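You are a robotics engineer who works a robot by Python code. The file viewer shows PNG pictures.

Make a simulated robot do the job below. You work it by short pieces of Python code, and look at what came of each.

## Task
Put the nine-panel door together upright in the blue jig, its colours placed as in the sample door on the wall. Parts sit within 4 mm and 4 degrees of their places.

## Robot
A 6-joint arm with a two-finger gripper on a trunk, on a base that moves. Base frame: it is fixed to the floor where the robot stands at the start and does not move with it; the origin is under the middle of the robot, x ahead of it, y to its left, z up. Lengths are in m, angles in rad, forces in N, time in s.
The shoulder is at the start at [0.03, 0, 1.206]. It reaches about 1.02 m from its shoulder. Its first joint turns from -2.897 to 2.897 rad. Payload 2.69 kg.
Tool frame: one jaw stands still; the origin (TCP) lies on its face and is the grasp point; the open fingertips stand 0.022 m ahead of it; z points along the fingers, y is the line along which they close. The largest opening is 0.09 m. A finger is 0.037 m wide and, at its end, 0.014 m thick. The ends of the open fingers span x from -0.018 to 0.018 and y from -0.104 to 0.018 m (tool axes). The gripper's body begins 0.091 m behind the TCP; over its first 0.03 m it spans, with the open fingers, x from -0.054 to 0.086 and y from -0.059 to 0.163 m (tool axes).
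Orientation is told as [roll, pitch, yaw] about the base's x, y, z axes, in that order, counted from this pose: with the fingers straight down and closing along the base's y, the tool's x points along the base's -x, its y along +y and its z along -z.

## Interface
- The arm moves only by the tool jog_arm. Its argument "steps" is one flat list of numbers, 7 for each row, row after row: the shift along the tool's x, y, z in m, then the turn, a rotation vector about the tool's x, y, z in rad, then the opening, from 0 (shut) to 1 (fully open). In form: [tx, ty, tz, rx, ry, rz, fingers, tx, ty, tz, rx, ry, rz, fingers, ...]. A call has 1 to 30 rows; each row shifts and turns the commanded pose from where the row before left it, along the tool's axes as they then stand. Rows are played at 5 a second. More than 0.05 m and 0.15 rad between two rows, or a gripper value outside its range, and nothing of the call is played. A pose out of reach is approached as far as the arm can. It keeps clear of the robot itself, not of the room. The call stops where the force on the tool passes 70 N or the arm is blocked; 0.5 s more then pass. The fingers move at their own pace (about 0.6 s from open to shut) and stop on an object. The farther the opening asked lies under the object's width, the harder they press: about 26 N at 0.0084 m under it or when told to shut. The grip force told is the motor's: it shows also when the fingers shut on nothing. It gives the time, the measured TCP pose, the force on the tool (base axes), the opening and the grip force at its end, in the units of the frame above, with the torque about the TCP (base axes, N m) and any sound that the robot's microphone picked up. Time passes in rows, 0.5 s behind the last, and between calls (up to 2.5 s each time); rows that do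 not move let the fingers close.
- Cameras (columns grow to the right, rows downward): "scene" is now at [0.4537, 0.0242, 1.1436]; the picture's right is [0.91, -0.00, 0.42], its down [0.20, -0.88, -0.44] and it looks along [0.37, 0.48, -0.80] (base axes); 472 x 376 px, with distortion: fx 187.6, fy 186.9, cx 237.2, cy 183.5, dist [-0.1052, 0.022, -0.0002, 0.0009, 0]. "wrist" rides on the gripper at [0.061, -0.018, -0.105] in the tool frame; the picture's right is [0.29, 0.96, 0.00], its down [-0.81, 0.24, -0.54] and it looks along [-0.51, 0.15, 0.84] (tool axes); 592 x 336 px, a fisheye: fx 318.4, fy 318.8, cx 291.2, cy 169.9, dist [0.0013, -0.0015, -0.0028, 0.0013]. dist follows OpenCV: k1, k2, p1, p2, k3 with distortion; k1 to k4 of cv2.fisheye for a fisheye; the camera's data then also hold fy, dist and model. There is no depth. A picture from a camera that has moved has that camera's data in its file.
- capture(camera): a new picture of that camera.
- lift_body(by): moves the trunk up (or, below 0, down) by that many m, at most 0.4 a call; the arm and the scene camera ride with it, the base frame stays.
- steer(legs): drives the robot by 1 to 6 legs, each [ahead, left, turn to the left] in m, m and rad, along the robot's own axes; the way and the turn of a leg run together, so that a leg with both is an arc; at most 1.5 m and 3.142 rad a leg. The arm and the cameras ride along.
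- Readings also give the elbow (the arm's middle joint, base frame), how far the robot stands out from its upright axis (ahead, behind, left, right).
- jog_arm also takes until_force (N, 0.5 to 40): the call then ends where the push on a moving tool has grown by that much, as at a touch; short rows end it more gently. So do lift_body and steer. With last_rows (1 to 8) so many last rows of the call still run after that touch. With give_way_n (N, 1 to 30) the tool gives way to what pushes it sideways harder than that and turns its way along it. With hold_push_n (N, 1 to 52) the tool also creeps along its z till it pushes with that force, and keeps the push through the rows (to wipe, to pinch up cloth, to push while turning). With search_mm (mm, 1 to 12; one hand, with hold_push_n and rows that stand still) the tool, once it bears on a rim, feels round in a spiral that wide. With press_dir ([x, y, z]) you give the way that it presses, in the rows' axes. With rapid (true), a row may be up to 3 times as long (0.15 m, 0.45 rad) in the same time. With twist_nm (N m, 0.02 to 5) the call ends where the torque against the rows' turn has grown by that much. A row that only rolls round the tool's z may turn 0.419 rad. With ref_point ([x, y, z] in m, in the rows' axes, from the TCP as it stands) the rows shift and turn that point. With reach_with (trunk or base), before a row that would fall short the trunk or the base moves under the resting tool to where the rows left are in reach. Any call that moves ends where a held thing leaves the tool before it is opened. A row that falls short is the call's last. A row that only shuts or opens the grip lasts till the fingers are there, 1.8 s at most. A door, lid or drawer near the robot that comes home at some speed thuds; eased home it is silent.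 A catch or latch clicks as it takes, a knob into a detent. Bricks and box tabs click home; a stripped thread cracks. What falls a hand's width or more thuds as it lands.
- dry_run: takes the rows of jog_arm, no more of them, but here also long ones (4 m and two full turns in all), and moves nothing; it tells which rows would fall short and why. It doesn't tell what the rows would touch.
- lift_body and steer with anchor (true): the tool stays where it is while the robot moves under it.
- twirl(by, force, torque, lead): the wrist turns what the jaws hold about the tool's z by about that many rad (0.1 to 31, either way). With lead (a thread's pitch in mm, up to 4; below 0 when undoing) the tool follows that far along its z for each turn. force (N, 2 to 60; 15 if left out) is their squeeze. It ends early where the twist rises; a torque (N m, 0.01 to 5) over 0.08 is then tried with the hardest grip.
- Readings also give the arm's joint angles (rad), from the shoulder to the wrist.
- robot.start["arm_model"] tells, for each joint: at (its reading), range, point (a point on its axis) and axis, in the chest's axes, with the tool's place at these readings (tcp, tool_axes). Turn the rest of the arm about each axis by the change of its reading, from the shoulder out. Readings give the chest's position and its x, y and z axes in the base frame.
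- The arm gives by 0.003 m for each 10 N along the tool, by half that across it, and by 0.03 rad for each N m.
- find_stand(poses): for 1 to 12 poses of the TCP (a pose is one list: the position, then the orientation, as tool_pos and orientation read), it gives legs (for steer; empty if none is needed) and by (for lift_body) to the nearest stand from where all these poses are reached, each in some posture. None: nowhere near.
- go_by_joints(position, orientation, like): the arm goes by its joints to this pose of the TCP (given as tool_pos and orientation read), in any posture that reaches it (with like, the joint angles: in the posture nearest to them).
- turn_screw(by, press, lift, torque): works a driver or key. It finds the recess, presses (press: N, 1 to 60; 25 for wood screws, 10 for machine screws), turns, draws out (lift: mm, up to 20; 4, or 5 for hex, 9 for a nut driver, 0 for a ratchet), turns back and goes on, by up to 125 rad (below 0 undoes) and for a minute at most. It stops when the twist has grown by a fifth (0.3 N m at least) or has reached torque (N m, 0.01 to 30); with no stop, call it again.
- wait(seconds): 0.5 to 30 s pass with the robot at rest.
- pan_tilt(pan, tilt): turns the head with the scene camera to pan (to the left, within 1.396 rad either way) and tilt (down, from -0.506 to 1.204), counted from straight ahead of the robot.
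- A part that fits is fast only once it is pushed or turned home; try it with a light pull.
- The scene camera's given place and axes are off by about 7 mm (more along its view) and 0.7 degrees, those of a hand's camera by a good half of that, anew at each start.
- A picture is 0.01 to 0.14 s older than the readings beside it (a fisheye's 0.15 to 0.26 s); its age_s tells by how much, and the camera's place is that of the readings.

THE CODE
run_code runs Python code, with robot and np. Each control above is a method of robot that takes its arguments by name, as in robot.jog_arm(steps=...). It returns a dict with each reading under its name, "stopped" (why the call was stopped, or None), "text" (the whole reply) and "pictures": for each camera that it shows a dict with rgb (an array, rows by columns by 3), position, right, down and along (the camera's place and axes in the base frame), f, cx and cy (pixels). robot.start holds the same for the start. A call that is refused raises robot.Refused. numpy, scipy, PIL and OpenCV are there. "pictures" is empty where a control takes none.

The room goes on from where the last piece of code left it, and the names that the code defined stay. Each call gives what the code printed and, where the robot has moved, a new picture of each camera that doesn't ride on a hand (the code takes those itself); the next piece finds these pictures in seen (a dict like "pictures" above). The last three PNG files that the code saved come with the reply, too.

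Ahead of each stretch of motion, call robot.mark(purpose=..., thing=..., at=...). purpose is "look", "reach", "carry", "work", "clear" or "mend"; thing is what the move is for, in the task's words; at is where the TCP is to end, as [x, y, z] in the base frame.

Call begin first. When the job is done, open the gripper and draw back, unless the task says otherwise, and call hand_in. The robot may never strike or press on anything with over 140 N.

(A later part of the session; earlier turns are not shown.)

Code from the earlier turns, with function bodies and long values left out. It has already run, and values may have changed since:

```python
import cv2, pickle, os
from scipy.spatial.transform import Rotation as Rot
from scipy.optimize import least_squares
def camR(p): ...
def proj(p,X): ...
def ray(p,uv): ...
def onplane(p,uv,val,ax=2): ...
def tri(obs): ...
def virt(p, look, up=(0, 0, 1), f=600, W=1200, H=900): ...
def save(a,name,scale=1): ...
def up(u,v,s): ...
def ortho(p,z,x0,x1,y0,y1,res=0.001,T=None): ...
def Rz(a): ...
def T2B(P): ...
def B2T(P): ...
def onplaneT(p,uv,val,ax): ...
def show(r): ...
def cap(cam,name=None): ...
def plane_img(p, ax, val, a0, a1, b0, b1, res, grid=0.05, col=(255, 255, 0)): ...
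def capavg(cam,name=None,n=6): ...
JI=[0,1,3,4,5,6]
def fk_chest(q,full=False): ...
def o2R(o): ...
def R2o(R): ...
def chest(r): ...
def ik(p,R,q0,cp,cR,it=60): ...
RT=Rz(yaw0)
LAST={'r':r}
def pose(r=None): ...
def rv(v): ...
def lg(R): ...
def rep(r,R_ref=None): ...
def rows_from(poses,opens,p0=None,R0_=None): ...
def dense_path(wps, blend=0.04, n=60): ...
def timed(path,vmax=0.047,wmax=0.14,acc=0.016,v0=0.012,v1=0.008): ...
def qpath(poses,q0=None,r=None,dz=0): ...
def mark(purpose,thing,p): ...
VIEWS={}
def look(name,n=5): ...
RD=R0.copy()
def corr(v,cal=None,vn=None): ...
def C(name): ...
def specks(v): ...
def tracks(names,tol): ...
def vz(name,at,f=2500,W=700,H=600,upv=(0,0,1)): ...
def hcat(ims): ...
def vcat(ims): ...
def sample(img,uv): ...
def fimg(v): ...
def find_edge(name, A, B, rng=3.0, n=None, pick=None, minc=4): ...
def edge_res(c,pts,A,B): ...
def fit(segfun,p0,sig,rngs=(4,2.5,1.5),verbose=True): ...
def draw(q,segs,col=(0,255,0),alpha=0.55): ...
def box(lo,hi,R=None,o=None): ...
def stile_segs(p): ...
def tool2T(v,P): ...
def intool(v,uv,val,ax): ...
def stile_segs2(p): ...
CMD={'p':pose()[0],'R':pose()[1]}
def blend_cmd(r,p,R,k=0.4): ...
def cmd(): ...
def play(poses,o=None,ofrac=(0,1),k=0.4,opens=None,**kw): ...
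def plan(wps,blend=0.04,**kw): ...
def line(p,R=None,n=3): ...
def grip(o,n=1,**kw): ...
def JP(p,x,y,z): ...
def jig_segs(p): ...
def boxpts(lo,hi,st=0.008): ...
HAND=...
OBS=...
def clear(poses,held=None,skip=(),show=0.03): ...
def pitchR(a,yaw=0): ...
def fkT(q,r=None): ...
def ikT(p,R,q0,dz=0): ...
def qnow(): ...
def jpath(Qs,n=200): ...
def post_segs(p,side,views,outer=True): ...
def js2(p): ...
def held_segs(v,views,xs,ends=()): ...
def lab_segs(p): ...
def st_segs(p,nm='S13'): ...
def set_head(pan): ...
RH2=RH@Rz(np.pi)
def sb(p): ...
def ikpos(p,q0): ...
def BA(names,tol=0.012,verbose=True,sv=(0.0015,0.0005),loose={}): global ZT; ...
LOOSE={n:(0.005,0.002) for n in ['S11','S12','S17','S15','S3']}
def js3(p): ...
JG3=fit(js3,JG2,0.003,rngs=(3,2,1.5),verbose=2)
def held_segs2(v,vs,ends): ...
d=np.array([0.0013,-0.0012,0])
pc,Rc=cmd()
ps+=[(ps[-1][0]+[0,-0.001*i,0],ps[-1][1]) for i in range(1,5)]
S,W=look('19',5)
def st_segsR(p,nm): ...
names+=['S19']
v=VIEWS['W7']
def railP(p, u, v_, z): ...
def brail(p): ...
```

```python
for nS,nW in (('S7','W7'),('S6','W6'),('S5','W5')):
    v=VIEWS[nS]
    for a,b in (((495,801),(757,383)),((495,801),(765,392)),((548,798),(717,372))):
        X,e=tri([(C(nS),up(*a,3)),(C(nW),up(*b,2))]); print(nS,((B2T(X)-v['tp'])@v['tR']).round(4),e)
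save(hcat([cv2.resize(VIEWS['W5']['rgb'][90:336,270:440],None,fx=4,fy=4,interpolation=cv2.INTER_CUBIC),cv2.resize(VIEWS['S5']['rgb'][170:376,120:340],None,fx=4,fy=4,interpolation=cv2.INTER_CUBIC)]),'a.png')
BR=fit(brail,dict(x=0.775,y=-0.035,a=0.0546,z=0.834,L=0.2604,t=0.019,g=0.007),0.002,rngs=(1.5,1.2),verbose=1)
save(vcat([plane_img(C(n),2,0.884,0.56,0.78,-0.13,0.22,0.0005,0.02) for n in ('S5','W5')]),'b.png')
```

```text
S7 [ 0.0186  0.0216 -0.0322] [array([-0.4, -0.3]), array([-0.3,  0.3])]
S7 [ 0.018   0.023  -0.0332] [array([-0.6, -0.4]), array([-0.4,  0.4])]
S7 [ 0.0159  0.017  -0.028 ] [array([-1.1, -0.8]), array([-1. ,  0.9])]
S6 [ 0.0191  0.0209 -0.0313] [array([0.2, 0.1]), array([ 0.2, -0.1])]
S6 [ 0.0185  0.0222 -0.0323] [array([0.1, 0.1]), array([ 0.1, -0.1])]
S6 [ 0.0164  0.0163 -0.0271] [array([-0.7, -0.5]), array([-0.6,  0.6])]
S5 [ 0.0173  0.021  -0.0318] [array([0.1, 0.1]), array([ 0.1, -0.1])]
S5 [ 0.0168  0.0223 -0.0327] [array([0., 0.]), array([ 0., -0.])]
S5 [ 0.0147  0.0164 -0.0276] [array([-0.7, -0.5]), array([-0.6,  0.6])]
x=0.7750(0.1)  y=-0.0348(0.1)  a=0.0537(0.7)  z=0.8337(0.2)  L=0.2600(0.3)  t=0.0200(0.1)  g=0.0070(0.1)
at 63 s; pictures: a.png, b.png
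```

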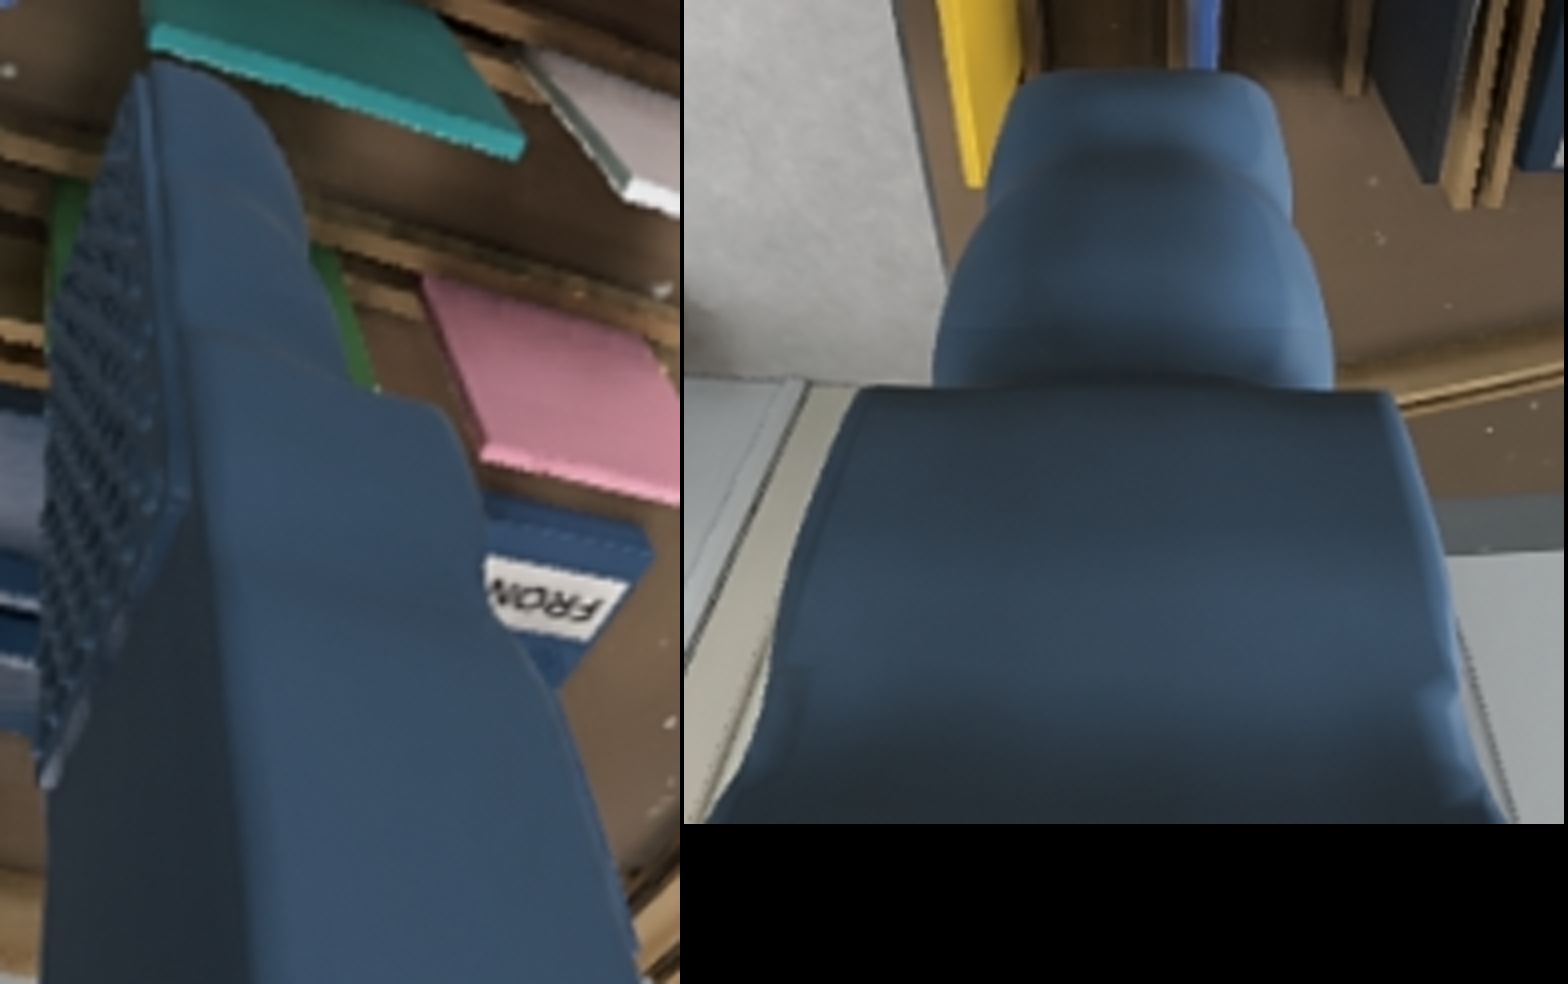

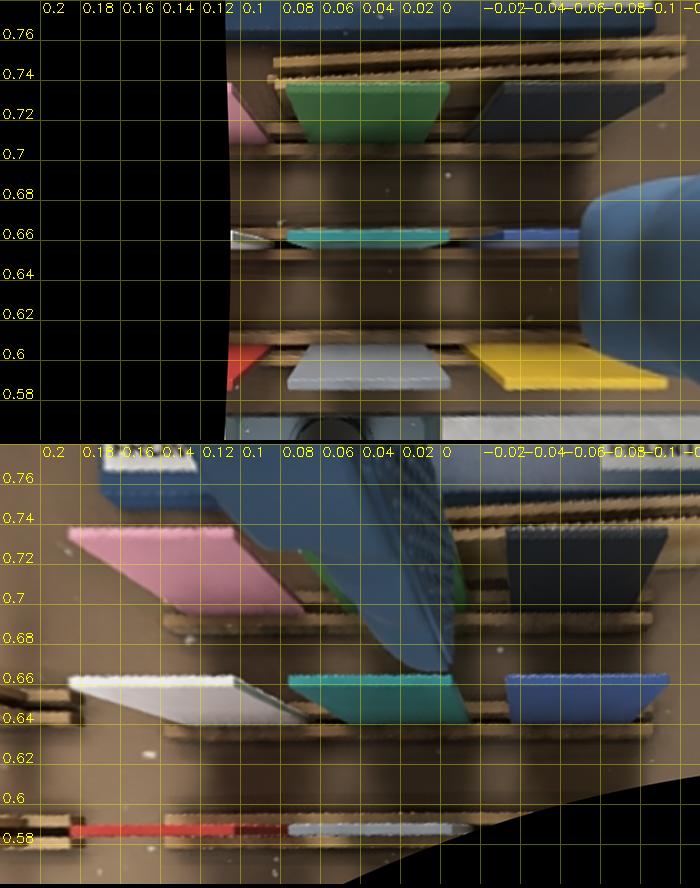

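```python
PAN={'red':(0,1),'grey':(0,0),'yellow':(0,-1),'white':(1,1),'teal':(1,0),'blue':(1,-1),'pink':(2,1),'green':(2,0),'black':(2,-1)}
def panC(p,k):
    i,j=PAN[k]; dx=(i-1)*p['px']; dy=j*p['py']
    return np.array([p['x']+dx-dy*p['a'],p['y']+dy+dx*p['a'],p['z']])
def pan_segs(p):
    o=[]; w=p['w']/2; t=p['t']/2
    def P(k,x,y,z=0): return panC(p,k)+[x-y*p['a'],y+x*p['a'],z]
    for k,V in (('grey',['S5']),('yellow',['S5'])): o.append((P(k,-t,-w+.005),P(k,-t,w-.005),V))
    for k,V in (('teal',['S5','W5']),('green',['S5']),('pink',['W5']),('white',['W5']),('blue',['W5'])): o.append((P(k,t,-w+.005),P(k,t,w-.005),V))
    o.append((P('red',t,-w+.005),P('red',t,w-.005),['W5'])); o.append((P('red',-t,-w+.005),P('red',-t,w-.005),['W5']))
    for k,V in (('pink',['W5']),('blue',['W5']),('green',['S5'])):
        for s in (-1,1): o.append((P(k,-t,s*w,-.005),P(k,-t,s*w,-.06),V))
    for s in (-1,1): o.append((P('grey',t,s*w,-.005),P('grey',t,s*w,-.06),['S5']))
    for k in ('red','white','pink'):
        o.append((P(k,t,-w+.005),P(k,t,w-.005),['S6'],None)); o.append((P(k,t,w,-.005),P(k,t,w,-.06),['S6']))
    return o
PF=fit(pan_segs,dict(x=0.662,y=0.036,z=0.884,px=0.0745,py=0.109,a=0.002,w=0.081,t=0.005),0.002,rngs=(1.5,1.2),verbose=2)
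for k in PAN: print(k,panC(PF,k))
OBS['stileR']=([.877,-.14,.8],[.898,-.095,1.192])
for i in range(3): OBS.pop('pan%d'%(i+1),None)
for k in PAN:
    c=panC(PF,k); OBS[k]=(c+[-.003,-.041,-.09],c+[.003,.041,0])
HAND['fing']=np.vstack([boxpts([-.018,0,-.03],[.018,.017,.022],.006),boxpts([-.018,0,-.091],[.018,.024,-.03],.006),boxpts([-.02,-.059,-.091],[.02,0,-.04],.008)])
RF=Rz(np.pi/2)@RD     # fixed finger toward the robot
RbR=Rz(BR['a'])@RF
pc,Rc=cmd()
dR=rv([-0.005,0,0]); piv=np.array([0.887,-0.1393,0.936])
p1=piv+dR@(pc-piv)+[0,-0.0002,-0.0006]; R1=dR@Rc
qs,_=ikT(p1,R1,qnow())
q1,_=ikT(p1+[-0.012,-0.004,0.005],RH2,qs)
q2,_=ikT(p1+[-0.055,-0.01,0.035],RH2,q1)
ph=railP(BR,0,-0.0125,0.925)
qe,e=ikT(ph,RbR,np.array([.3,.6,0,1.9,0,.7,-1.9])); print(qe[JI],e)
m1=ikpos([0.755,-0.09,1.06],q2+(qe-q2)*0.35); m2=ikpos([0.745,-0.05,1.01],q2+(qe-q2)*0.7)
path=jpath([qs,q1,q2,m1,m2,qe]); ps=timed(path,v0=0.006); Q,E=qpath(ps); print(len(ps),E.max(),np.abs(np.diff(Q,axis=0)).max(0)); print(np.c_[Q[:,JI],[p for p,_ in ps]].round(2)); clear(ps,show=0.06)
```

```text
x=0.6623(0.1)  y=0.0363(0.1)  z=0.8840(0.4)  px=0.0747(0.1)  py=0.1100(0.2)  a=0.0050(0.6)  w=0.0825(0.2)  t=0.0047(0.2)
0S5:0.1/8 | 1S5:-0.1/5 | 2S5:0.8/5 | 2W5:0.1/8 | 3S5:-0.3/2 | 4W5:-0.3/5 | 5W5:0.1/5 | 6W5:-0.1/9 | 7W5:0.2/6 | 8W5:-0.7/6 | 9W5:-0.3/3 | 10W5:0.0/3 | 11W5:0.2/2 | 12W5:-0.2/1 | 13S5:0.0/1 | 14S5:-0.2/2 | 15S5:-0.1/1 | 16S5:0.2/1 | 17S6:-0.6/4 | 18S6:-0.1/3 | 20S6:-0.3/3 | 22S6:-0.3/2
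red [0.5871 0.1459 0.884 ]
grey [0.5876 0.0359 0.884 ]
yellow [ 0.5882 -0.0741  0.884 ]
white [0.6618 0.1463 0.884 ]
teal [0.6623 0.0363 0.884 ]
blue [ 0.6629 -0.0737  0.884 ]
pink [0.7365 0.1467 0.884 ]
green [0.737  0.0367 0.884 ]
black [ 0.7376 -0.0734  0.884 ]
[ 0.2784  0.6946  1.8716 -0.0012  0.5743 -1.9011] 7.4214145558658415e-06
37 7.071788817758952e-06 [0.0486 0.077  0.     0.07   0.1127 0.0361 0.0774]
[[ 0.6   0.95  2.04  2.53  1.44  0.09  0.87 -0.14  1.01]
 [ 0.64  0.9   2.11  2.5   1.46  0.09  0.84 -0.15  1.02]
 [ 0.69  0.82  2.16  2.42  1.47  0.07  0.82 -0.15  1.06]
 [ 0.72  0.77  2.16  2.3   1.44  0.01  0.82 -0.15  1.08]
 [ 0.74  0.74  2.15  2.21  1.41 -0.07  0.81 -0.14  1.09]
 [ 0.75  0.71  2.15  2.12  1.37 -0.14  0.8  -0.13  1.09]
 [ 0.77  0.69  2.15  2.03  1.34 -0.22  0.8  -0.12  1.09]
 [ 0.78  0.67  2.15  1.95  1.3  -0.3   0.79 -0.12  1.09]
 [ 0.78  0.65  2.14  1.87  1.27 -0.37  0.78 -0.11  1.08]
 [ 0.79  0.64  2.14  1.79  1.23 -0.45  0.78 -0.1   1.08]
 [ 0.79  0.63  2.13  1.71  1.2  -0.52  0.77 -0.1   1.07]
 [ 0.8   0.62  2.13  1.62  1.16 -0.59  0.76 -0.09  1.06]
 [ 0.8   0.61  2.12  1.54  1.13 -0.66  0.75 -0.09  1.05]
 [ 0.79  0.61  2.11  1.47  1.11 -0.72  0.74 -0.08  1.05]
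 [ 0.78  0.6   2.1   1.39  1.08 -0.78  0.74 -0.07  1.04]
 [ 0.76  0.59  2.08  1.32  1.05 -0.84  0.74 -0.07  1.04]
 [ 0.74  0.59  2.06  1.25  1.03 -0.89  0.74 -0.07  1.04]
 [ 0.72  0.58  2.04  1.19  1.01 -0.95  0.74 -0.06  1.03]
 [ 0.7   0.58  2.02  1.12  0.98 -1.    0.74 -0.06  1.03]
 [ 0.67  0.58  2.    1.06  0.96 -1.05  0.74 -0.06  1.03]
 [ 0.65  0.57  1.98  0.99  0.94 -1.1   0.74 -0.05  1.02]
 [ 0.62  0.57  1.96  0.93  0.91 -1.15  0.74 -0.05  1.02]
 [ 0.59  0.57  1.95  0.86  0.89 -1.21  0.74 -0.05  1.02]
 [ 0.57  0.57  1.93  0.8   0.86 -1.26  0.75 -0.05  1.01]
 [ 0.55  0.57  1.92  0.73  0.84 -1.31  0.74 -0.05  1.01]
 [ 0.52  0.57  1.92  0.66  0.81 -1.37  0.74 -0.05  1.  ]
 [ 0.5   0.57  1.91  0.59  0.79 -1.42  0.74 -0.05  1.  ]
 [ 0.48  0.58  1.9   0.53  0.77 -1.48  0.75 -0.05  0.99]
 [ 0.45  0.59  1.9   0.46  0.74 -1.53  0.75 -0.05  0.98]
 [ 0.43  0.6   1.89  0.39  0.72 -1.59  0.75 -0.05  0.98]
 [ 0.41  0.61  1.88  0.32  0.69 -1.64  0.75 -0.05  0.97]
 [ 0.38  0.63  1.88  0.26  0.67 -1.69  0.75 -0.05  0.96]
 [ 0.35  0.64  1.88  0.19  0.64 -1.75  0.75 -0.05  0.95]
 [ 0.33  0.66  1.87  0.13  0.62 -1.8   0.76 -0.04  0.94]
 [ 0.3   0.68  1.87  0.06  0.6  -1.85  0.76 -0.04  0.93]
 [ 0.29  0.69  1.87  0.02  0.58 -1.88  0.76 -0.04  0.93]
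 [ 0.28  0.69  1.87 -0.    0.57 -1.9   0.76 -0.04  0.93]]
clear: fing/stileR 0mm@0, fing/black 20mm@36, fing/green 24mm@36, body/stileR 51mm@36, fing/postR 53mm@0, wrist/stileR 57mm@36
at 63 s; pictures: none, as the robot has not moved
```

```python
r=play(line(p1,R1,n=2),k=0)
mark('clear','right stile',p1+[-0.055,-0.01,0.035])
grip(0.7)
ps=timed(path,v0=0.006,vmax=0.0485,wmax=0.149); print(len(ps))
n1=len(ps)-30
play(ps[:n1],k=0)
mark('reach','bottom rail',railP(BR,0,-0.01,0.84))
play(ps[n1:],o=0.36)
S,W=look('20',5); save(S,'a.png',2); save(W,'b.png',2)
```

```text
t 63.9 P [ 0.8781 -0.1391  1.007 ] rpy° [-42.78  89.93 137.12] F [ 1.7  1.1 -2.3] M [ 0.26 -0.01 -0.12] open 0.0433 g 25.4 q [0.58 0.96 2.02 2.56 1.44 0.09] err° [ 0.12 -0.01 -0.28]  
   dP mm [-0.2  0.1  0.7]
t 64.7 P [ 0.8771 -0.1387  1.0069] rpy° [ 91.73  89.55 -88.32] F [0.2 0.  0.1] M [ 0.    0.03 -0.03] open 0.0633 g 0.0 q [0.58 0.96 2.02 2.56 1.44 0.08] err° [-0.37 -0.07 -0.22]  ['mean force: [0.72, 0.33, -0.55]']
   dP mm [-1.2  0.4  0.6]
35
t 66.2 P [ 0.8097 -0.1368  1.089 ] rpy° [ 86.97  73.22 -82.19] F [ 0.1 -0.1  0. ] M [-0.01  0.   -0.01] open 0.0633 g 0.1 q [ 0.74  0.73  2.17  2.2   1.41 -0.09] err° [-0.47 -0.14 -0.25]  
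   dP mm [0.2 1.2 0. ]
t 72.9 P [ 0.7624 -0.0365  0.9252] rpy° [ 0.    0.23 92.97] F [ 0.3 -0.2  0.6] M [0.02 0.01 0.01] open 0.0327 g 0.1 q [ 0.28  0.69  1.88 -0.    0.56 -1.9 ] err° [-0.23 -0.01 -0.11]  
   dP mm [-0.1 -1.   0.2]
at 73 s; pictures: scene, a.png, b.png
```

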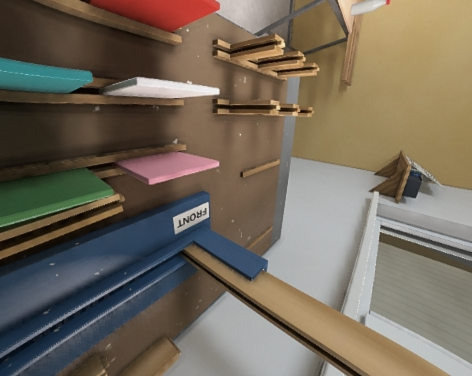

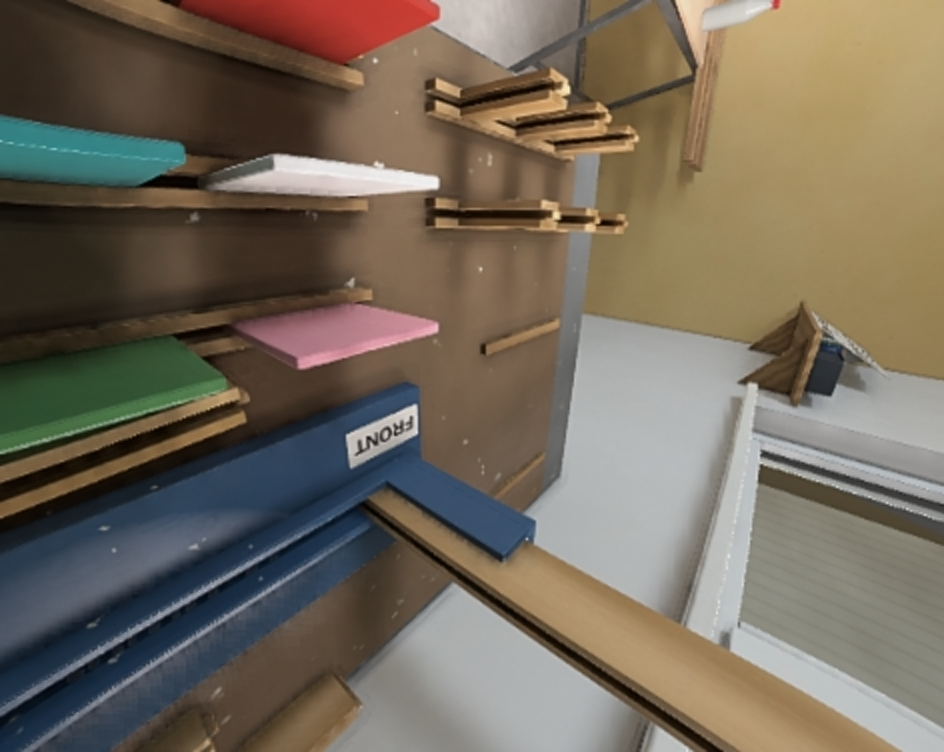

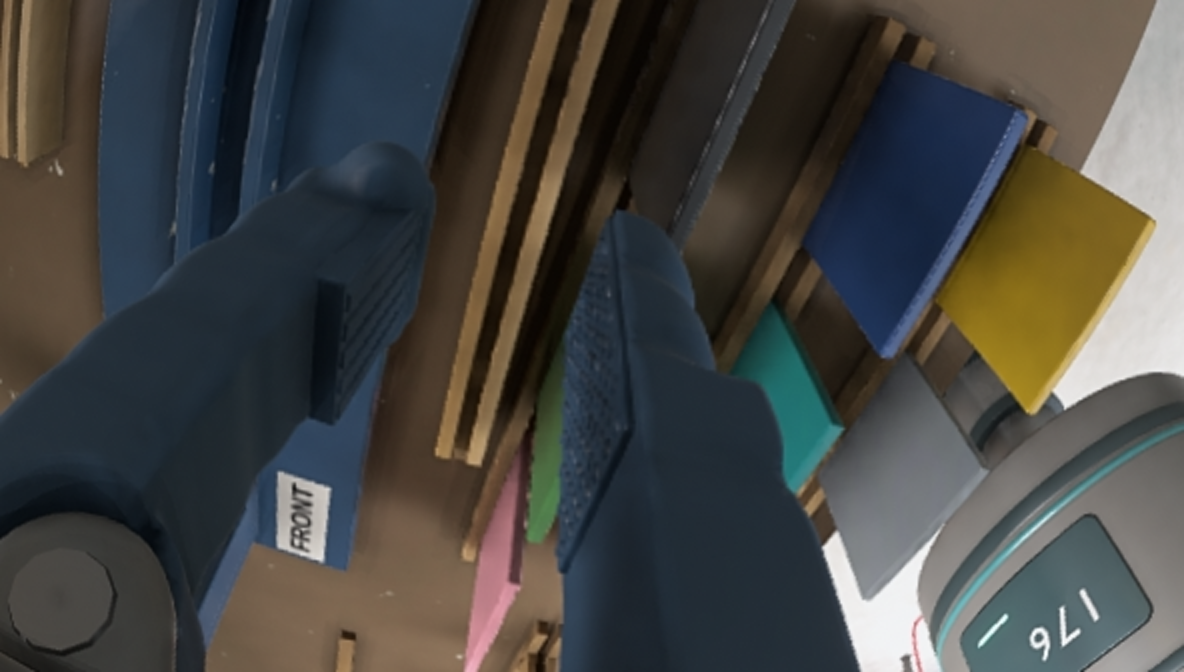

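```python
def relpose(v):
    p0=v.get('tp0',v['tp']); R0_=v.get('tR0',v['tR']); raw=v.get('raw',v)
    return (B2T(raw['position'])-p0)@R0_, R0_.T@RT.T@camR(raw).T
Wn=[n for n in VIEWS if n[0]=='W' and 'tp' in VIEWS[n]]; Sn=[n for n in VIEWS if n[0]=='S' and 'tp' in VIEWS[n]]
WP=np.mean([relpose(VIEWS[n])[0] for n in Wn],0); WR=Rot.from_matrix([relpose(VIEWS[n])[1] for n in Wn]).mean().as_matrix()
print(WP,np.std([relpose(VIEWS[n])[0] for n in Wn],0),np.std([lg(relpose(VIEWS[n])[1]@WR.T) for n in Wn],0))
def headm(x,hp):
    Rh=rv([0,hp[0],0])@rv([hp[1],0,0]); return np.array([0,x[0],x[1]])+Rh@np.array([0,x[2],x[3]]), Rh@np.diag([-1.,-1,1])
s=least_squares(lambda x:np.r_[np.concatenate([headm(x,VIEWS[n]['head'])[0]-relpose(VIEWS[n])[0] for n in Sn]),(x-[.0895,-.164,.025,.1])*0.05],[.0895,-.164,.025,.1]); HX=s.x
print(HX,np.std([headm(HX,VIEWS[n]['head'])[0]-relpose(VIEWS[n])[0] for n in Sn],0)); dr=np.array([lg(relpose(VIEWS[n])[1]@headm(HX,VIEWS[n]['head'])[1].T) for n in Sn]); print(dr.mean(0),dr.std(0))
def fuse(name):
    S,W=VIEWS['S'+name],VIEWS['W'+name]
    for v in (S,W):
        if 'raw' not in v: v['raw']={k:v[k] for k in ('position','right','down','along')}; v['tp0']=v['tp']; v['tR0']=v['tR']
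    hp,hR=headm(HX,S['head'])
    Rs=[S['tR0'],RT.T@camR(W['raw']).T@WR.T,RT.T@camR(S['raw']).T@hR.T]
    R=Rot.from_matrix(Rs).mean().as_matrix()
    p=np.mean([S['tp0'],B2T(W['raw']['position'])-R@WP,B2T(S['raw']['position'])-R@hp],0)
    for v,(a,b) in ((S,(hp,hR)),(W,(WP,WR))):
        v['tp']=p; v['tR']=R; v['position']=T2B(p+R@a); v['right'],v['down'],v['along']=(RT@R@b).T
    return p,R
for n in Wn: fuse(n[1:])
def look(name,n=5):
    p,R=pose(); hp=LAST['r']['head pan, tilt']
    for c,cam in (('S','scene'),('W','wrist')):
        v=capavg(cam,None,n); v['tp']=p; v['tR']=R; v['head']=hp; v['cam']=c; v['name']=c+name; VIEWS[c+name]=v
    p,R=fuse(name); print('fused',p.round(4),'vs cmd',((p-CMD['p'])*1e3).round(1),np.degrees(lg(R@CMD['R'].T)).round(2))
    return VIEWS['S'+name],VIEWS['W'+name]
names+=['S20','W20']; LOOSE['S20']=(0.003,0.001)
for _ in range(2): SP=BA(names,0.004,verbose=_==1,loose=LOOSE,sv=(0.001,0.0004))
def brail2(p,V=['W20']):
    P=lambda u,v_:railP(p,u,v_,p['z']); L=0.13; t=0.01; g=0.0035; o=[]
    for a,b in ((-.05,0.02),(0.02,L-.005)):
        for s in (-t,-g,g,t): o.append((P(a,s),P(b,s),V))
    o.append((P(L,g+.001),P(L,t-.001),V)); o.append((P(L,-g-.001),P(L,-t+.001),V))
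    for s in(-1,1): o.append(([p['xb']+s*.0025,-.10,.884],[p['xb']+s*.0025,-.06,.884],V))
    return o
BR2=fit(brail2,dict(x=0.775,y=-0.0348,a=0.0537,z=0.8337,xb=0.7376),dict(x=.002,y=.002,a=.01,z=.001,xb=.002),rngs=(3,2),verbose=2)
save(draw(vz('W20',[0.76,-0.02,0.85],f=700,W=900,H=800),brail2(BR2)),'a.png')
```

```text
[ 0.061  -0.0185 -0.106 ] [0.0011 0.0009 0.0007] [0.0012 0.0009 0.0017]
[ 0.0901 -0.1629  0.0248  0.098 ] [0.0006 0.0006 0.0005]
[ 0.0008 -0.0002 -0.0002] [0.0012 0.0007 0.001 ]
S [ 2.9 -9.1  0.4  2.2  0.9  2.7] [1.  0.9 0.9 0.5 0.6 0.8]
W [-1.8  4.7  1.9  0.1 -0.3  3.2] [0.9 0.9 1.  0.5 0.7 0.8]
ZT 0.7894013912314043 0.0009032555901306382 48
S3 12 med px 0.06 [ 0.4 -2.8  0.3] [ 0.6 -0.  -0. ]
S4 5 med px 0.07 [-0.5 -0.1 -0.2] [ 0.  -0.1  0. ]
W4 19 med px 0.09 [-0.8 -0.2 -0.5] [-0.2 -0.4  0. ]
S5 8 med px 0.14 [ 0.2  0.1 -0.4] [ 0.2 -0.2 -0.1]
W5 12 med px 0.08 [-0.3 -0.8 -1.4] [0.2 0.  0. ]
S6 21 med px 0.05 [ 0.7 -0.2 -0.1] [-0.   0.3  0.3]
W6 16 med px 0.07 [0.7 1.2 1.1] [-0.3  0.4 -0.2]
S7 6 med px 0.06 [-0.   0.5  0.4] [0.2 0.1 0.1]
W7 12 med px 0.08 [ 1.6  0.7 -0.4] [-0.5  0.4  0.9]
S11 16 med px 0.06 [-0.4 -1.3  0.4] [ 0.5 -0.3 -1.1]
S12 13 med px 0.07 [-0.5 -2.   0.1] [ 0.   0.4 -1.1]
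S15 3 med px 0.01 [-0.7 -1.4 -0.4] [0.1 0.3 0.5]
W15 6 med px 0.10 [-1.4 -0.1  0.2] [ 0.6 -0.8 -0.9]
S17 10 med px 0.05 [ 0.7 -2.6 -1.3] [ 1.6  1.2 -0.6]
S19 3 med px 0.02 [-0.1 -3.  -1. ] [ 3.2 -0.1  0.9]
S20 13 med px 0.08 [ 1.5 -2.5 -1. ] [ 0.3  0.1 -1.4]
W20 4 med px 0.12 [0.7 0.5 0.9] [-0.4  0.2  0.1]
x=0.7768(0.1)  y=-0.0339(0.7)  a=0.0555(0.9)  z=0.8338(0.7)  xb=0.7391(0.1)
0W20:-0.2/10 | 1W20:0.4/10 | 2W20:-0.1/10 | 3W20:-0.0/10 | 4W20:-0.1/11 | 5W20:0.3/11 | 6W20:-0.2/11 | 7W20:-0.0/11 | 8W20:-0.0/1 | 9W20:0.0/1 | 10W20:-0.2/8 | 11W20:0.7/6
at 73 s; pictures: a.png
```

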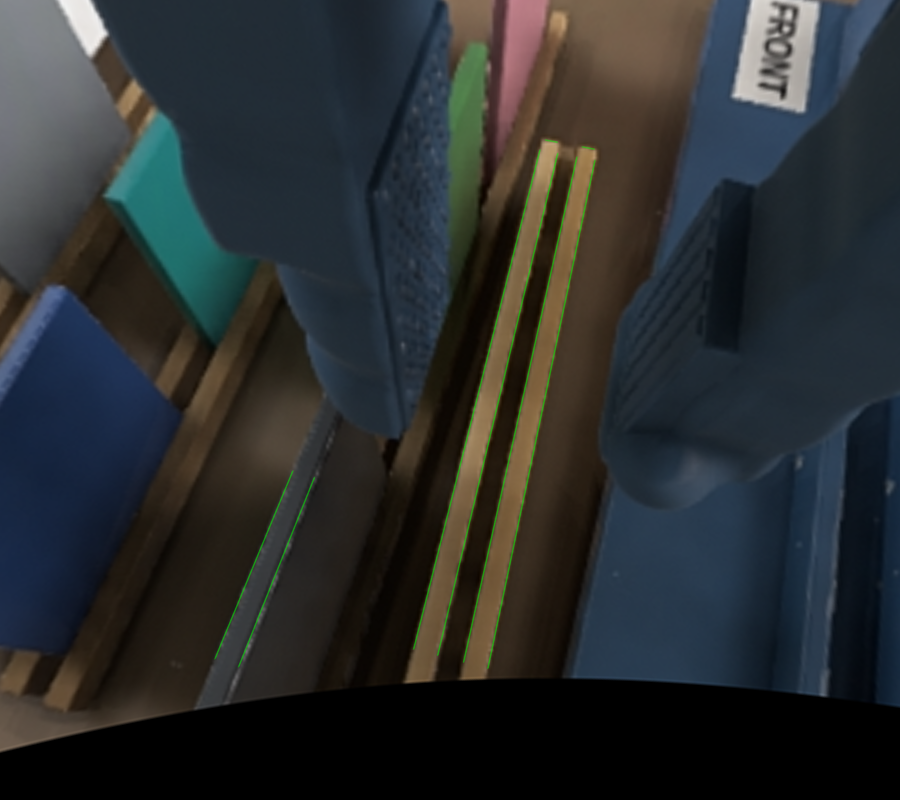

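```python
Rl=Rz(BR2['a'])@rv([0,np.radians(3),0])@RF
print(Rl[:,2])
ps=plan([(railP(BR2,0,-0.0108,0.88),Rl),(railP(BR2,0,-0.0116,0.841),Rl)],blend=0.02,vmax=0.015,wmax=0.05,v0=0.01,v1=0.005)
r=play(ps,o=0.31,ofrac=(0,0.4),until_force=5)
S,W=look('21',3); save(W,'a.png',2)
```

```text
[-0.0523 -0.0029 -0.9986]
t 77.4 P [ 0.7659 -0.0361  0.8409] rpy° [ 2.92  0.29 93.02] F [0.1 0.4 0.7] M [0.   0.03 0.03] open 0.0287 g 0.0 q [ 0.27  0.88  1.8  -0.04  0.5  -1.86] err° [-0.28 -0.09 -0.16]  
   dP mm [ 0.7 -1.6 -0.1]
fused [ 0.7657 -0.0363  0.8407] vs cmd [ 0.2 -1.2 -0.2] [-0.1   0.02 -0.07]
at 77 s; pictures: scene, a.png
```

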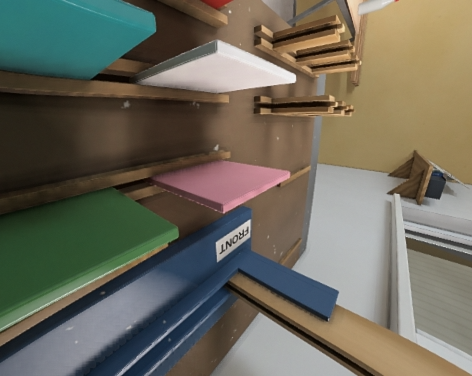

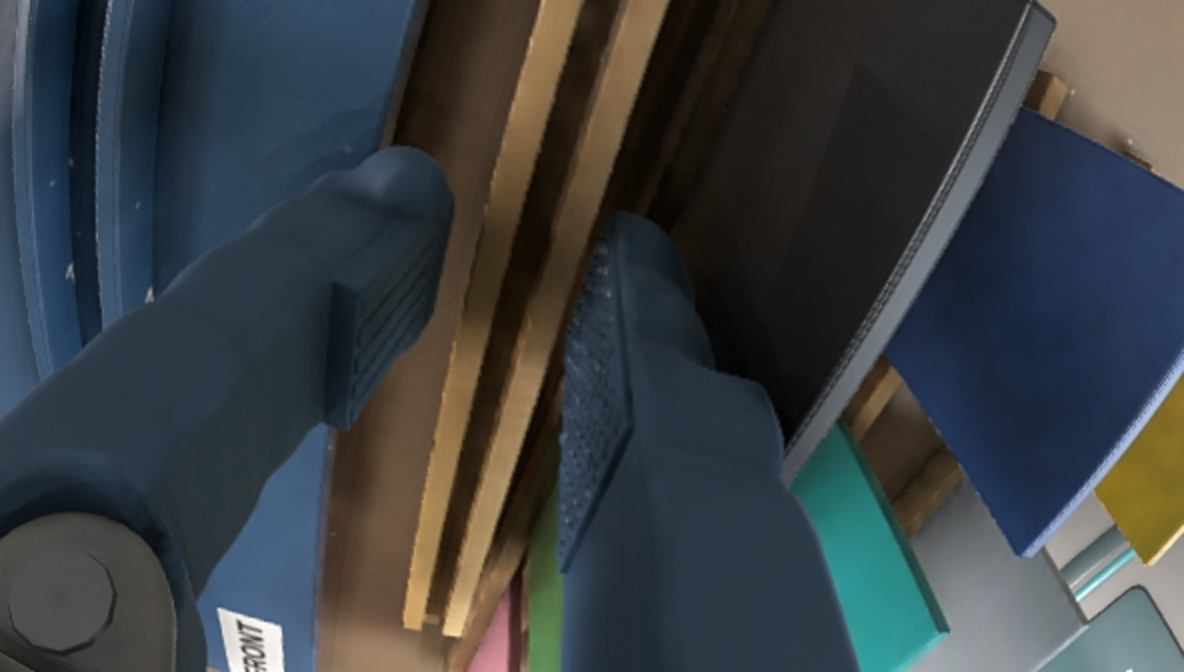

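```python
r=play([cmd()]*2,opens=[0.2,0.0],k=0)
S,W=look('22',3)
rail_pts=boxpts([-.137,-.02,.007],[.137,0,.052])
RJ=Rz(0.004)@RF
pc,Rc=cmd()
hov=np.array([0.878,0.036,1.262])
ps=plan([(pc+[0.007,0,0.07],Rc,0.03),(np.array([0.795,0.02,1.2]),RJ,0.08),(np.array([0.83,0.033,1.275]),RJ,0.04),(hov,RJ)],v0=0.008,acc=0.012)
Q,E=qpath(ps); print(len(ps),E.max(),Q[-1]); clear(ps,rail_pts,show=0.03)
if 0.016<r['opening']<0.022:
    mark('carry','bottom rail',[0.878,0.037,0.859])
    r=play(ps)
    rep(robot.pan_tilt(pan=0.0,tilt=0.45)); set_head(0)
    S,W=look('23',5); save(S,'a.png',3); save(W,'b.png',2)
```

```text
t 78.6 P [ 0.7662 -0.0355  0.8412] rpy° [ 3.21  0.4  93.08] F [-0.4  0.7  1.8] M [-0.06  0.02 -0.05] open 0.0193 g 25.2 q [ 0.27  0.88  1.8  -0.05  0.51 -1.85] err° [-0.3   0.22 -0.04]  ['mean force: [0.06, 0.0, 0.66]']
   dP mm [ 0.7 -0.3  0.2]
fused [ 0.7656 -0.036   0.8417] vs cmd [ 0.1 -0.8  0.7] [-0.3   0.23 -0.08]
14 9.376777947186936e-06 [ 0.1191  0.5637  0.      1.0911 -0.0001  1.4858 -1.6931]
clear: held/table 3mm@0, fing/black 3mm@0, fing/green 14mm@0, held/jigbase 15mm@1, held/pink 17mm@0, held/green 17mm@0, held/stileL 18mm@13, held/stileR 18mm@13, held/black 22mm@0, head/green 23mm@0, head/teal 24mm@0, body/stileR 28mm@6
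t 81.9 P [0.8759 0.0368 1.2629] rpy° [-0.11  0.23 90.44] F [ 0.   0.3 -1.9] M [-0.03 -0.02  0.02] open 0.0193 g 25.8 q [ 0.12  0.55  1.12 -0.    1.48 -1.69] err° [-0.23 -0.12  0.22]  
   dP mm [-2.1  0.8  0.9]
t 83.5 P [0.8765 0.037  1.2629] rpy° [-0.11  0.23 90.44] F [-0.6  0.2 -1.5] M [-0.05  0.02  0.  ] open 0.0193 g 25.9 q [ 0.11  0.55  1.11 -0.    1.48 -1.69]   
fused [0.8775 0.0371 1.2626] vs cmd [0.4 0.8 0.2] [-0.18 -0.03  0.08]
at 83 s; pictures: scene, a.png, b.png
```

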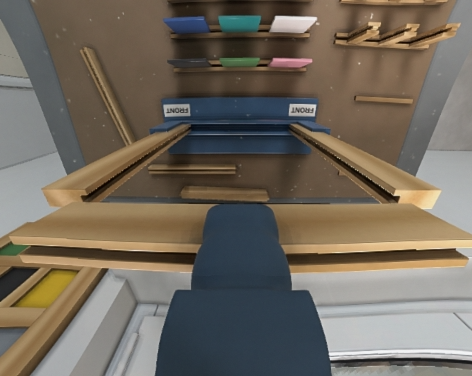

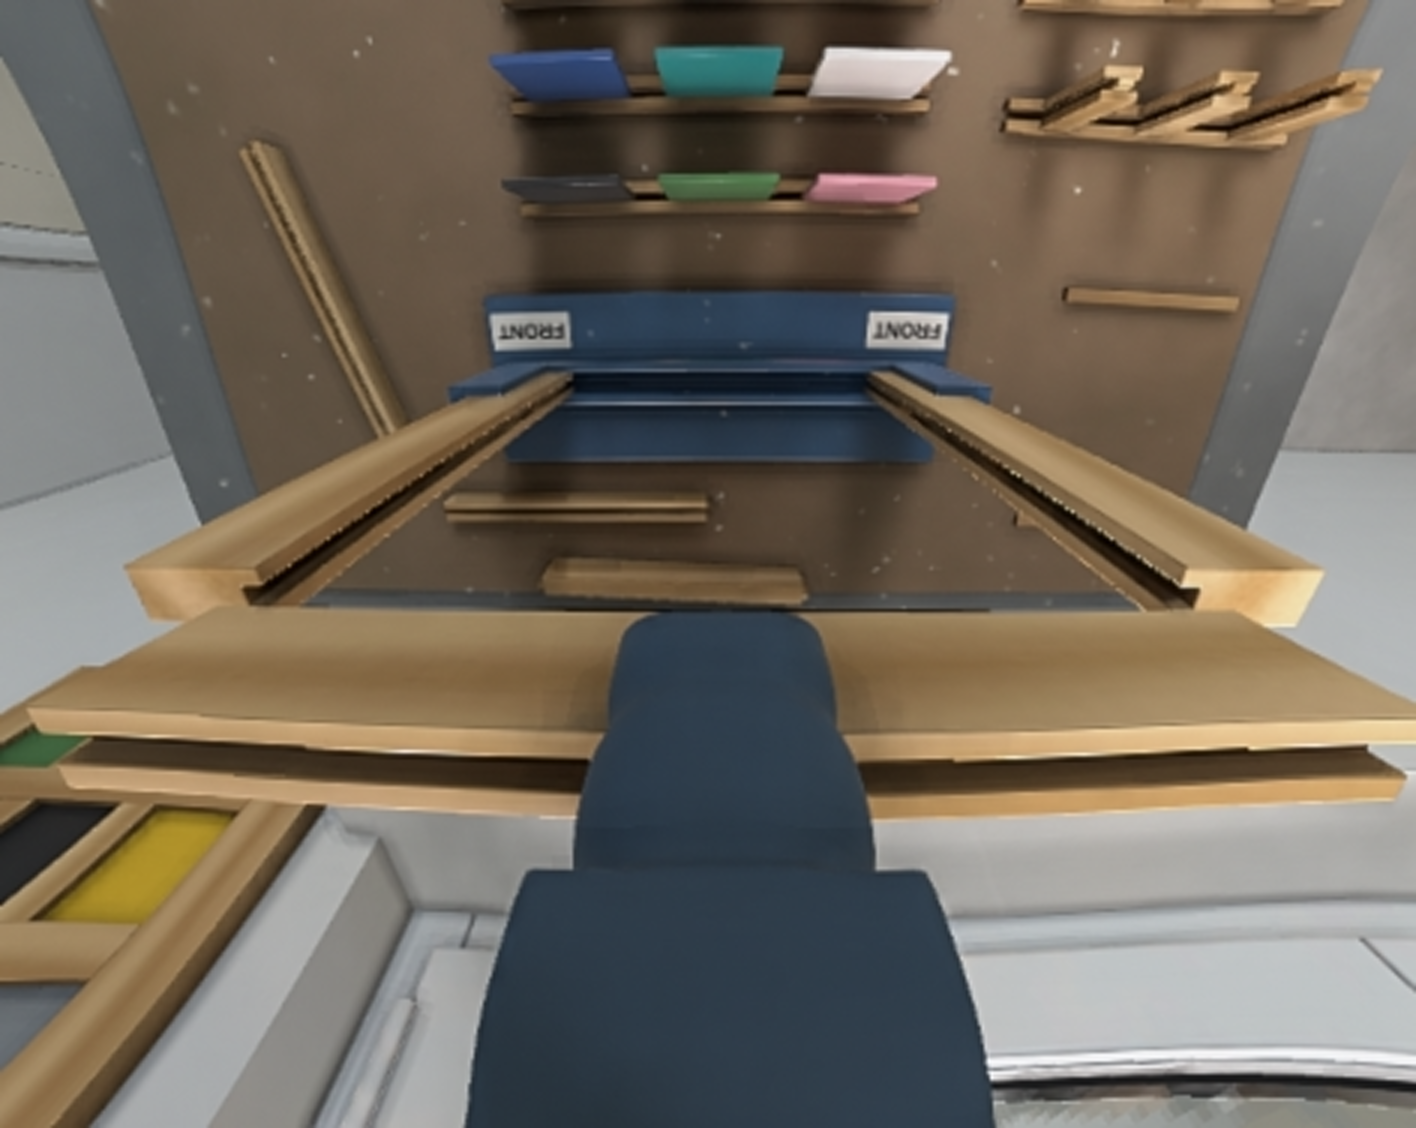

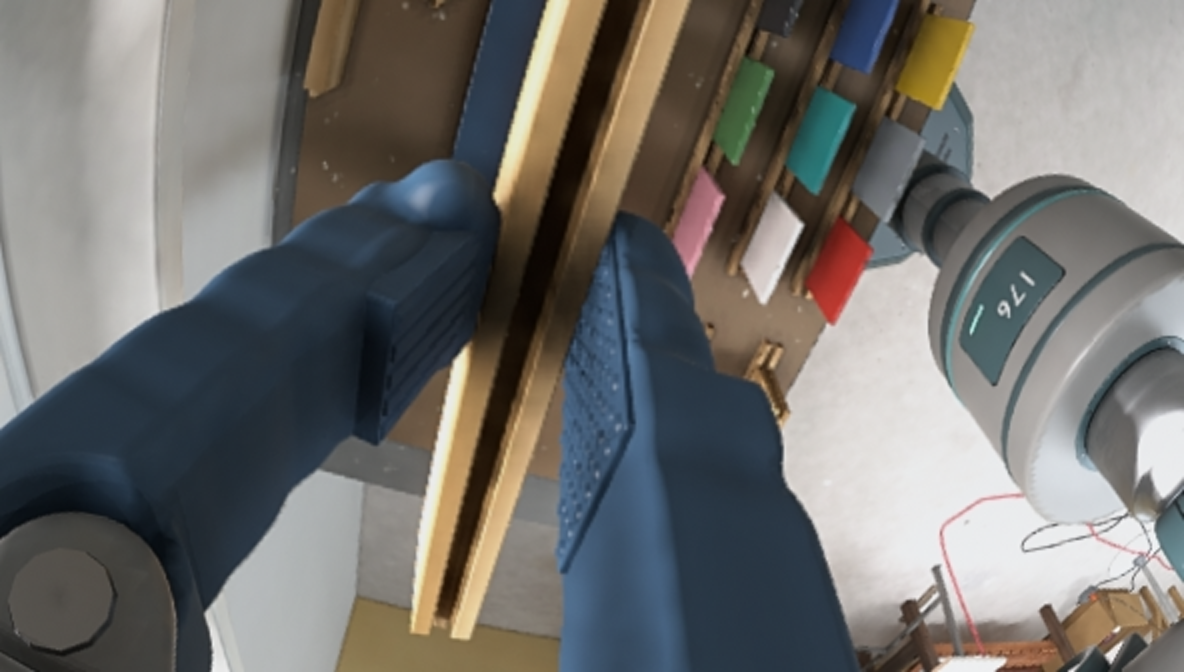

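```python
print(LAST['r']['head pan, tilt'])
names+=['S23','W23']; LOOSE['S23']=(0.008,0.0015)
SP=BA(names,0.008,verbose=False,loose=LOOSE,sv=(0.001,0.0004)); SP=BA(names,0.004,verbose=['S23','W23'],loose=LOOSE,sv=(0.001,0.0004))
JG3=fit(js3,JG3,0.003,rngs=(2,1.5))
ZF=0.807; LS=0.386; WS=0.045; TH=0.02; GW=0.007
def stP(p,s,dx,dy,z):  # s=+1 left, -1 right; dx from the middle plane, dy outward from inner face
    k='L' if s>0 else 'R'; f=(z-ZF)/LS
    return np.array([p['x0'+k]*(1-f)+p['x1'+k]*f+dx,p['y0'+k]*(1-f)+p['y1'+k]*f+s*dy,z])
def stiles_segs(p,V,zlo=0.85,top=True):
    o=[]; zt=p['zt']; t=TH/2
    for s in (1,-1):
        P=lambda *a:stP(p,s,*a)
        for a,b in ((zlo,1.0),(1.0,1.12),(1.12,zt-.003)):
            if b<=a: continue
            o.append((P(-t,0,a),P(-t,0,b),V)); 
            o.append((P(-t,WS,max(a,.96)),P(-t,WS,b),V)); o.append((P(-GW/2,0,a),P(-GW/2,0,b),V))
            if b<1.15: o.append((P(t,0,a),P(t,0,b),V))
        if top:
            o.append((P(-t,.003,zt),P(-t,WS-.003,zt),V)); o.append((P(-t+.002,WS,zt),P(t-.004,WS,zt),V)); o.append((P(t,.03,zt),P(t,WS-.002,zt),V))
    return o
SS0=dict(x0L=.888,y0L=.169,x1L=.888,y1L=.169,x0R=.889,y0R=-.095,x1R=.889,y1R=-.095,zt=1.193)
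SS=fit(lambda p:stiles_segs(p,['S23']),SS0,dict(zt=.001),rngs=(3,2,1.2),verbose=2)
def railH(v,h):
    def fr(p): return v['tp']+v['tR']@np.array([p['x'],p['y'],p['z']]), v['tR']@rv([p['rx'],p['ry'],p['rz']])
    def f(p,VS,VW,groove=True):
        o_,R=fr(p); P=lambda x,y,z:o_+R@np.array([x,y,z]); o=[]; L=0.13
        for a,b in ((-L+.004,-.075),(-.075,-.03),(.03,.075),(.075,L-.004)):
            o+=[(P(a,0,h),P(b,0,h),VS),(P(a,0,0),P(b,0,0),VS),(P(a,-TH,0),P(b,-TH,0),VS)]
            if groove: o+=[(P(a,-.0065,0),P(b,-.0065,0),VS),(P(a,-.0135,0),P(b,-.0135,0),VS)]
        for s in(-1,1): o.append((P(s*L,0,.003),P(s*L,0,h-.003),VS))
        for a,b in ((-L+.004,-.04),(.03,.06)):
            for y in ((0,-.0065,-.0135,-TH) if groove else (0,-TH)): o.append((P(a,y,0),P(b,y,0),VW))
        o+=[(P(-L,-.001,0),P(-L,-.0055,0),VW),(P(-L,-.0145,0),P(-L,-.019,0),VW)]
        return o
    return fr,f
fr,fseg=railH(VIEWS['S23'],0.045)
rp0=dict(x=-0.002,y=0,z=0.0075,rx=0,ry=0,rz=0); rsg=dict(x=.003,y=.002,z=.002,rx=.03,ry=.02,rz=.01)
RS=fit(lambda p:fseg(p,['S23'],[]),rp0,rsg,rngs=(5,3,1.5),verbose=2)
RW=fit(lambda p:fseg(p,[],['W23']),rp0,rsg,rngs=(5,3,1.5),verbose=2)
for nm,q in (('S',RS),('W',RW)):
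    o_,R=fr(q); print(nm,'tenon bottom L',o_+R@[-.13,-.01,.045],'R',o_+R@[.13,-.01,.045])
print('groove tops L',stP(SS,1,0,0,SS['zt']),'R',stP(SS,-1,0,0,SS['zt']))
q=dict(C('S23')); q['rgb']=cv2.resize(q['rgb'],None,fx=3,fy=3,interpolation=cv2.INTER_CUBIC); 
def big(name,s=3):
    q=dict(C(name)); q['rgb']=cv2.resize(q['rgb'],None,fx=s,fy=s,interpolation=cv2.INTER_CUBIC); q['f']*=s; q['fy']*=s; q['cx']=(q['cx']+.5)*s-.5; q['cy']=(q['cy']+.5)*s-.5; return q
save(draw(big('S23'),stiles_segs(SS,[])+fseg(RS,[],[]))['rgb'][300:900],'a.png')
```

```text
[0.0, 0.45]
S [ 2.4 -8.2  0.1  2.   1.1  2.8] [0.9 0.9 0.9 0.4 0.6 0.8]
W [-3.   2.1  0.7  0.8 -0.7  3.4] [0.8 0.8 0.9 0.4 0.6 0.8]
ZT 0.7894344761084338 0.0008887101051256049 54
S23 24 med px 0.08 [ 2.5 -0.4 -0.9] [ 0.6 -1.7 -0. ]
W23 7 med px 0.08 [ 1.5 -0.6 -0.1] [0.  0.4 0. ]
x0=0.8886(0.1)  y0=0.0375(0.1)  a=0.0030(0.6)  h=0.1766(0.2)  wo=0.0180(0.1)  t=0.0110(0.2)  zt=0.9368(0.2)  b=0.0800(3.0)  zb=0.8010(3.0)  hb=0.2035(3.0)  wi=0.0109(0.3)  d=0.0279(0.3)
x0L=0.8879(1.6)  y0L=0.1682(2.9)  x1L=0.8888(0.4)  y1L=0.1710(0.9)  x0R=0.8892(1.6)  y0R=-0.0934(2.8)  x1R=0.8909(0.4)  y1R=-0.0976(0.9)  zt=1.1925(0.7)
0S23:-0.1/2 | 1S23:0.1/1 | 2S23:0.2/2 | 3S23:0.1/2 | 4S23:-0.2/4 | 5S23:0.1/5 | 6S23:-0.0/4 | 7S23:0.4/4 | 8S23:-0.3/4 | 9S23:0.1/5 | 10S23:-0.0/4 | 11S23:0.2/3 | 12S23:0.5/1 | 13S23:-0.2/1 | 14S23:0.1/2 | 15S23:0.0/1 | 16S23:-0.1/2 | 17S23:0.0/2 | 18S23:0.0/4 | 19S23:0.0/5 | 20S23:0.0/4 | 21S23:-0.1/4 | 22S23:-0.0/4 | 23S23:0.1/5 | 24S23:0.0/4 | 25S23:-0.0/3
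x=-0.0005(0.8)  y=0.0004(0.2)  z=0.0076(0.2)  rx=0.0912(2.9)  ry=-0.0080(2.5)  rz=0.0016(2.3)
0S23:-0.2/6 | 1S23:-0.4/7 | 2S23:0.6/8 | 3S23:0.4/8 | 4S23:-0.5/8 | 5S23:-0.3/6 | 6S23:-0.5/8 | 7S23:0.7/7 | 8S23:0.4/8 | 9S23:-0.4/8 | 10S23:-0.5/5 | 11S23:-0.3/8 | 12S23:0.2/7 | 13S23:0.5/8 | 14S23:-0.2/7 | 15S23:-0.1/6 | 16S23:-0.3/8 | 17S23:0.3/7 | 18S23:0.6/7 | 19S23:-0.3/7 | 20S23:0.5/5 | 21S23:-0.5/5
x=-0.0080(1.7)  y=0.0013(0.0)  z=0.0120(0.4)  rx=0.0340(24.4)  ry=-0.0144(6.5)  rz=0.0017(0.9)
22W23:-0.2/9 | 23W23:0.2/9 | 24W23:-0.4/9 | 25W23:0.6/8 | 26W23:-0.0/7 | 27W23:0.3/7 | 28W23:-0.7/8 | 29W23:0.3/8 | 30W23:0.2/1 | 31W23:-1.0/1
S tenon bottom L [0.8905 0.1679 1.2115] R [ 0.892  -0.0921  1.2107]
W tenon bottom L [0.887  0.1756 1.2072] R [ 0.8884 -0.0844  1.2047]
groove tops L [0.8888 0.171  1.1925] R [ 0.8909 -0.0976  1.1925]
at 83 s; pictures: a.png
```

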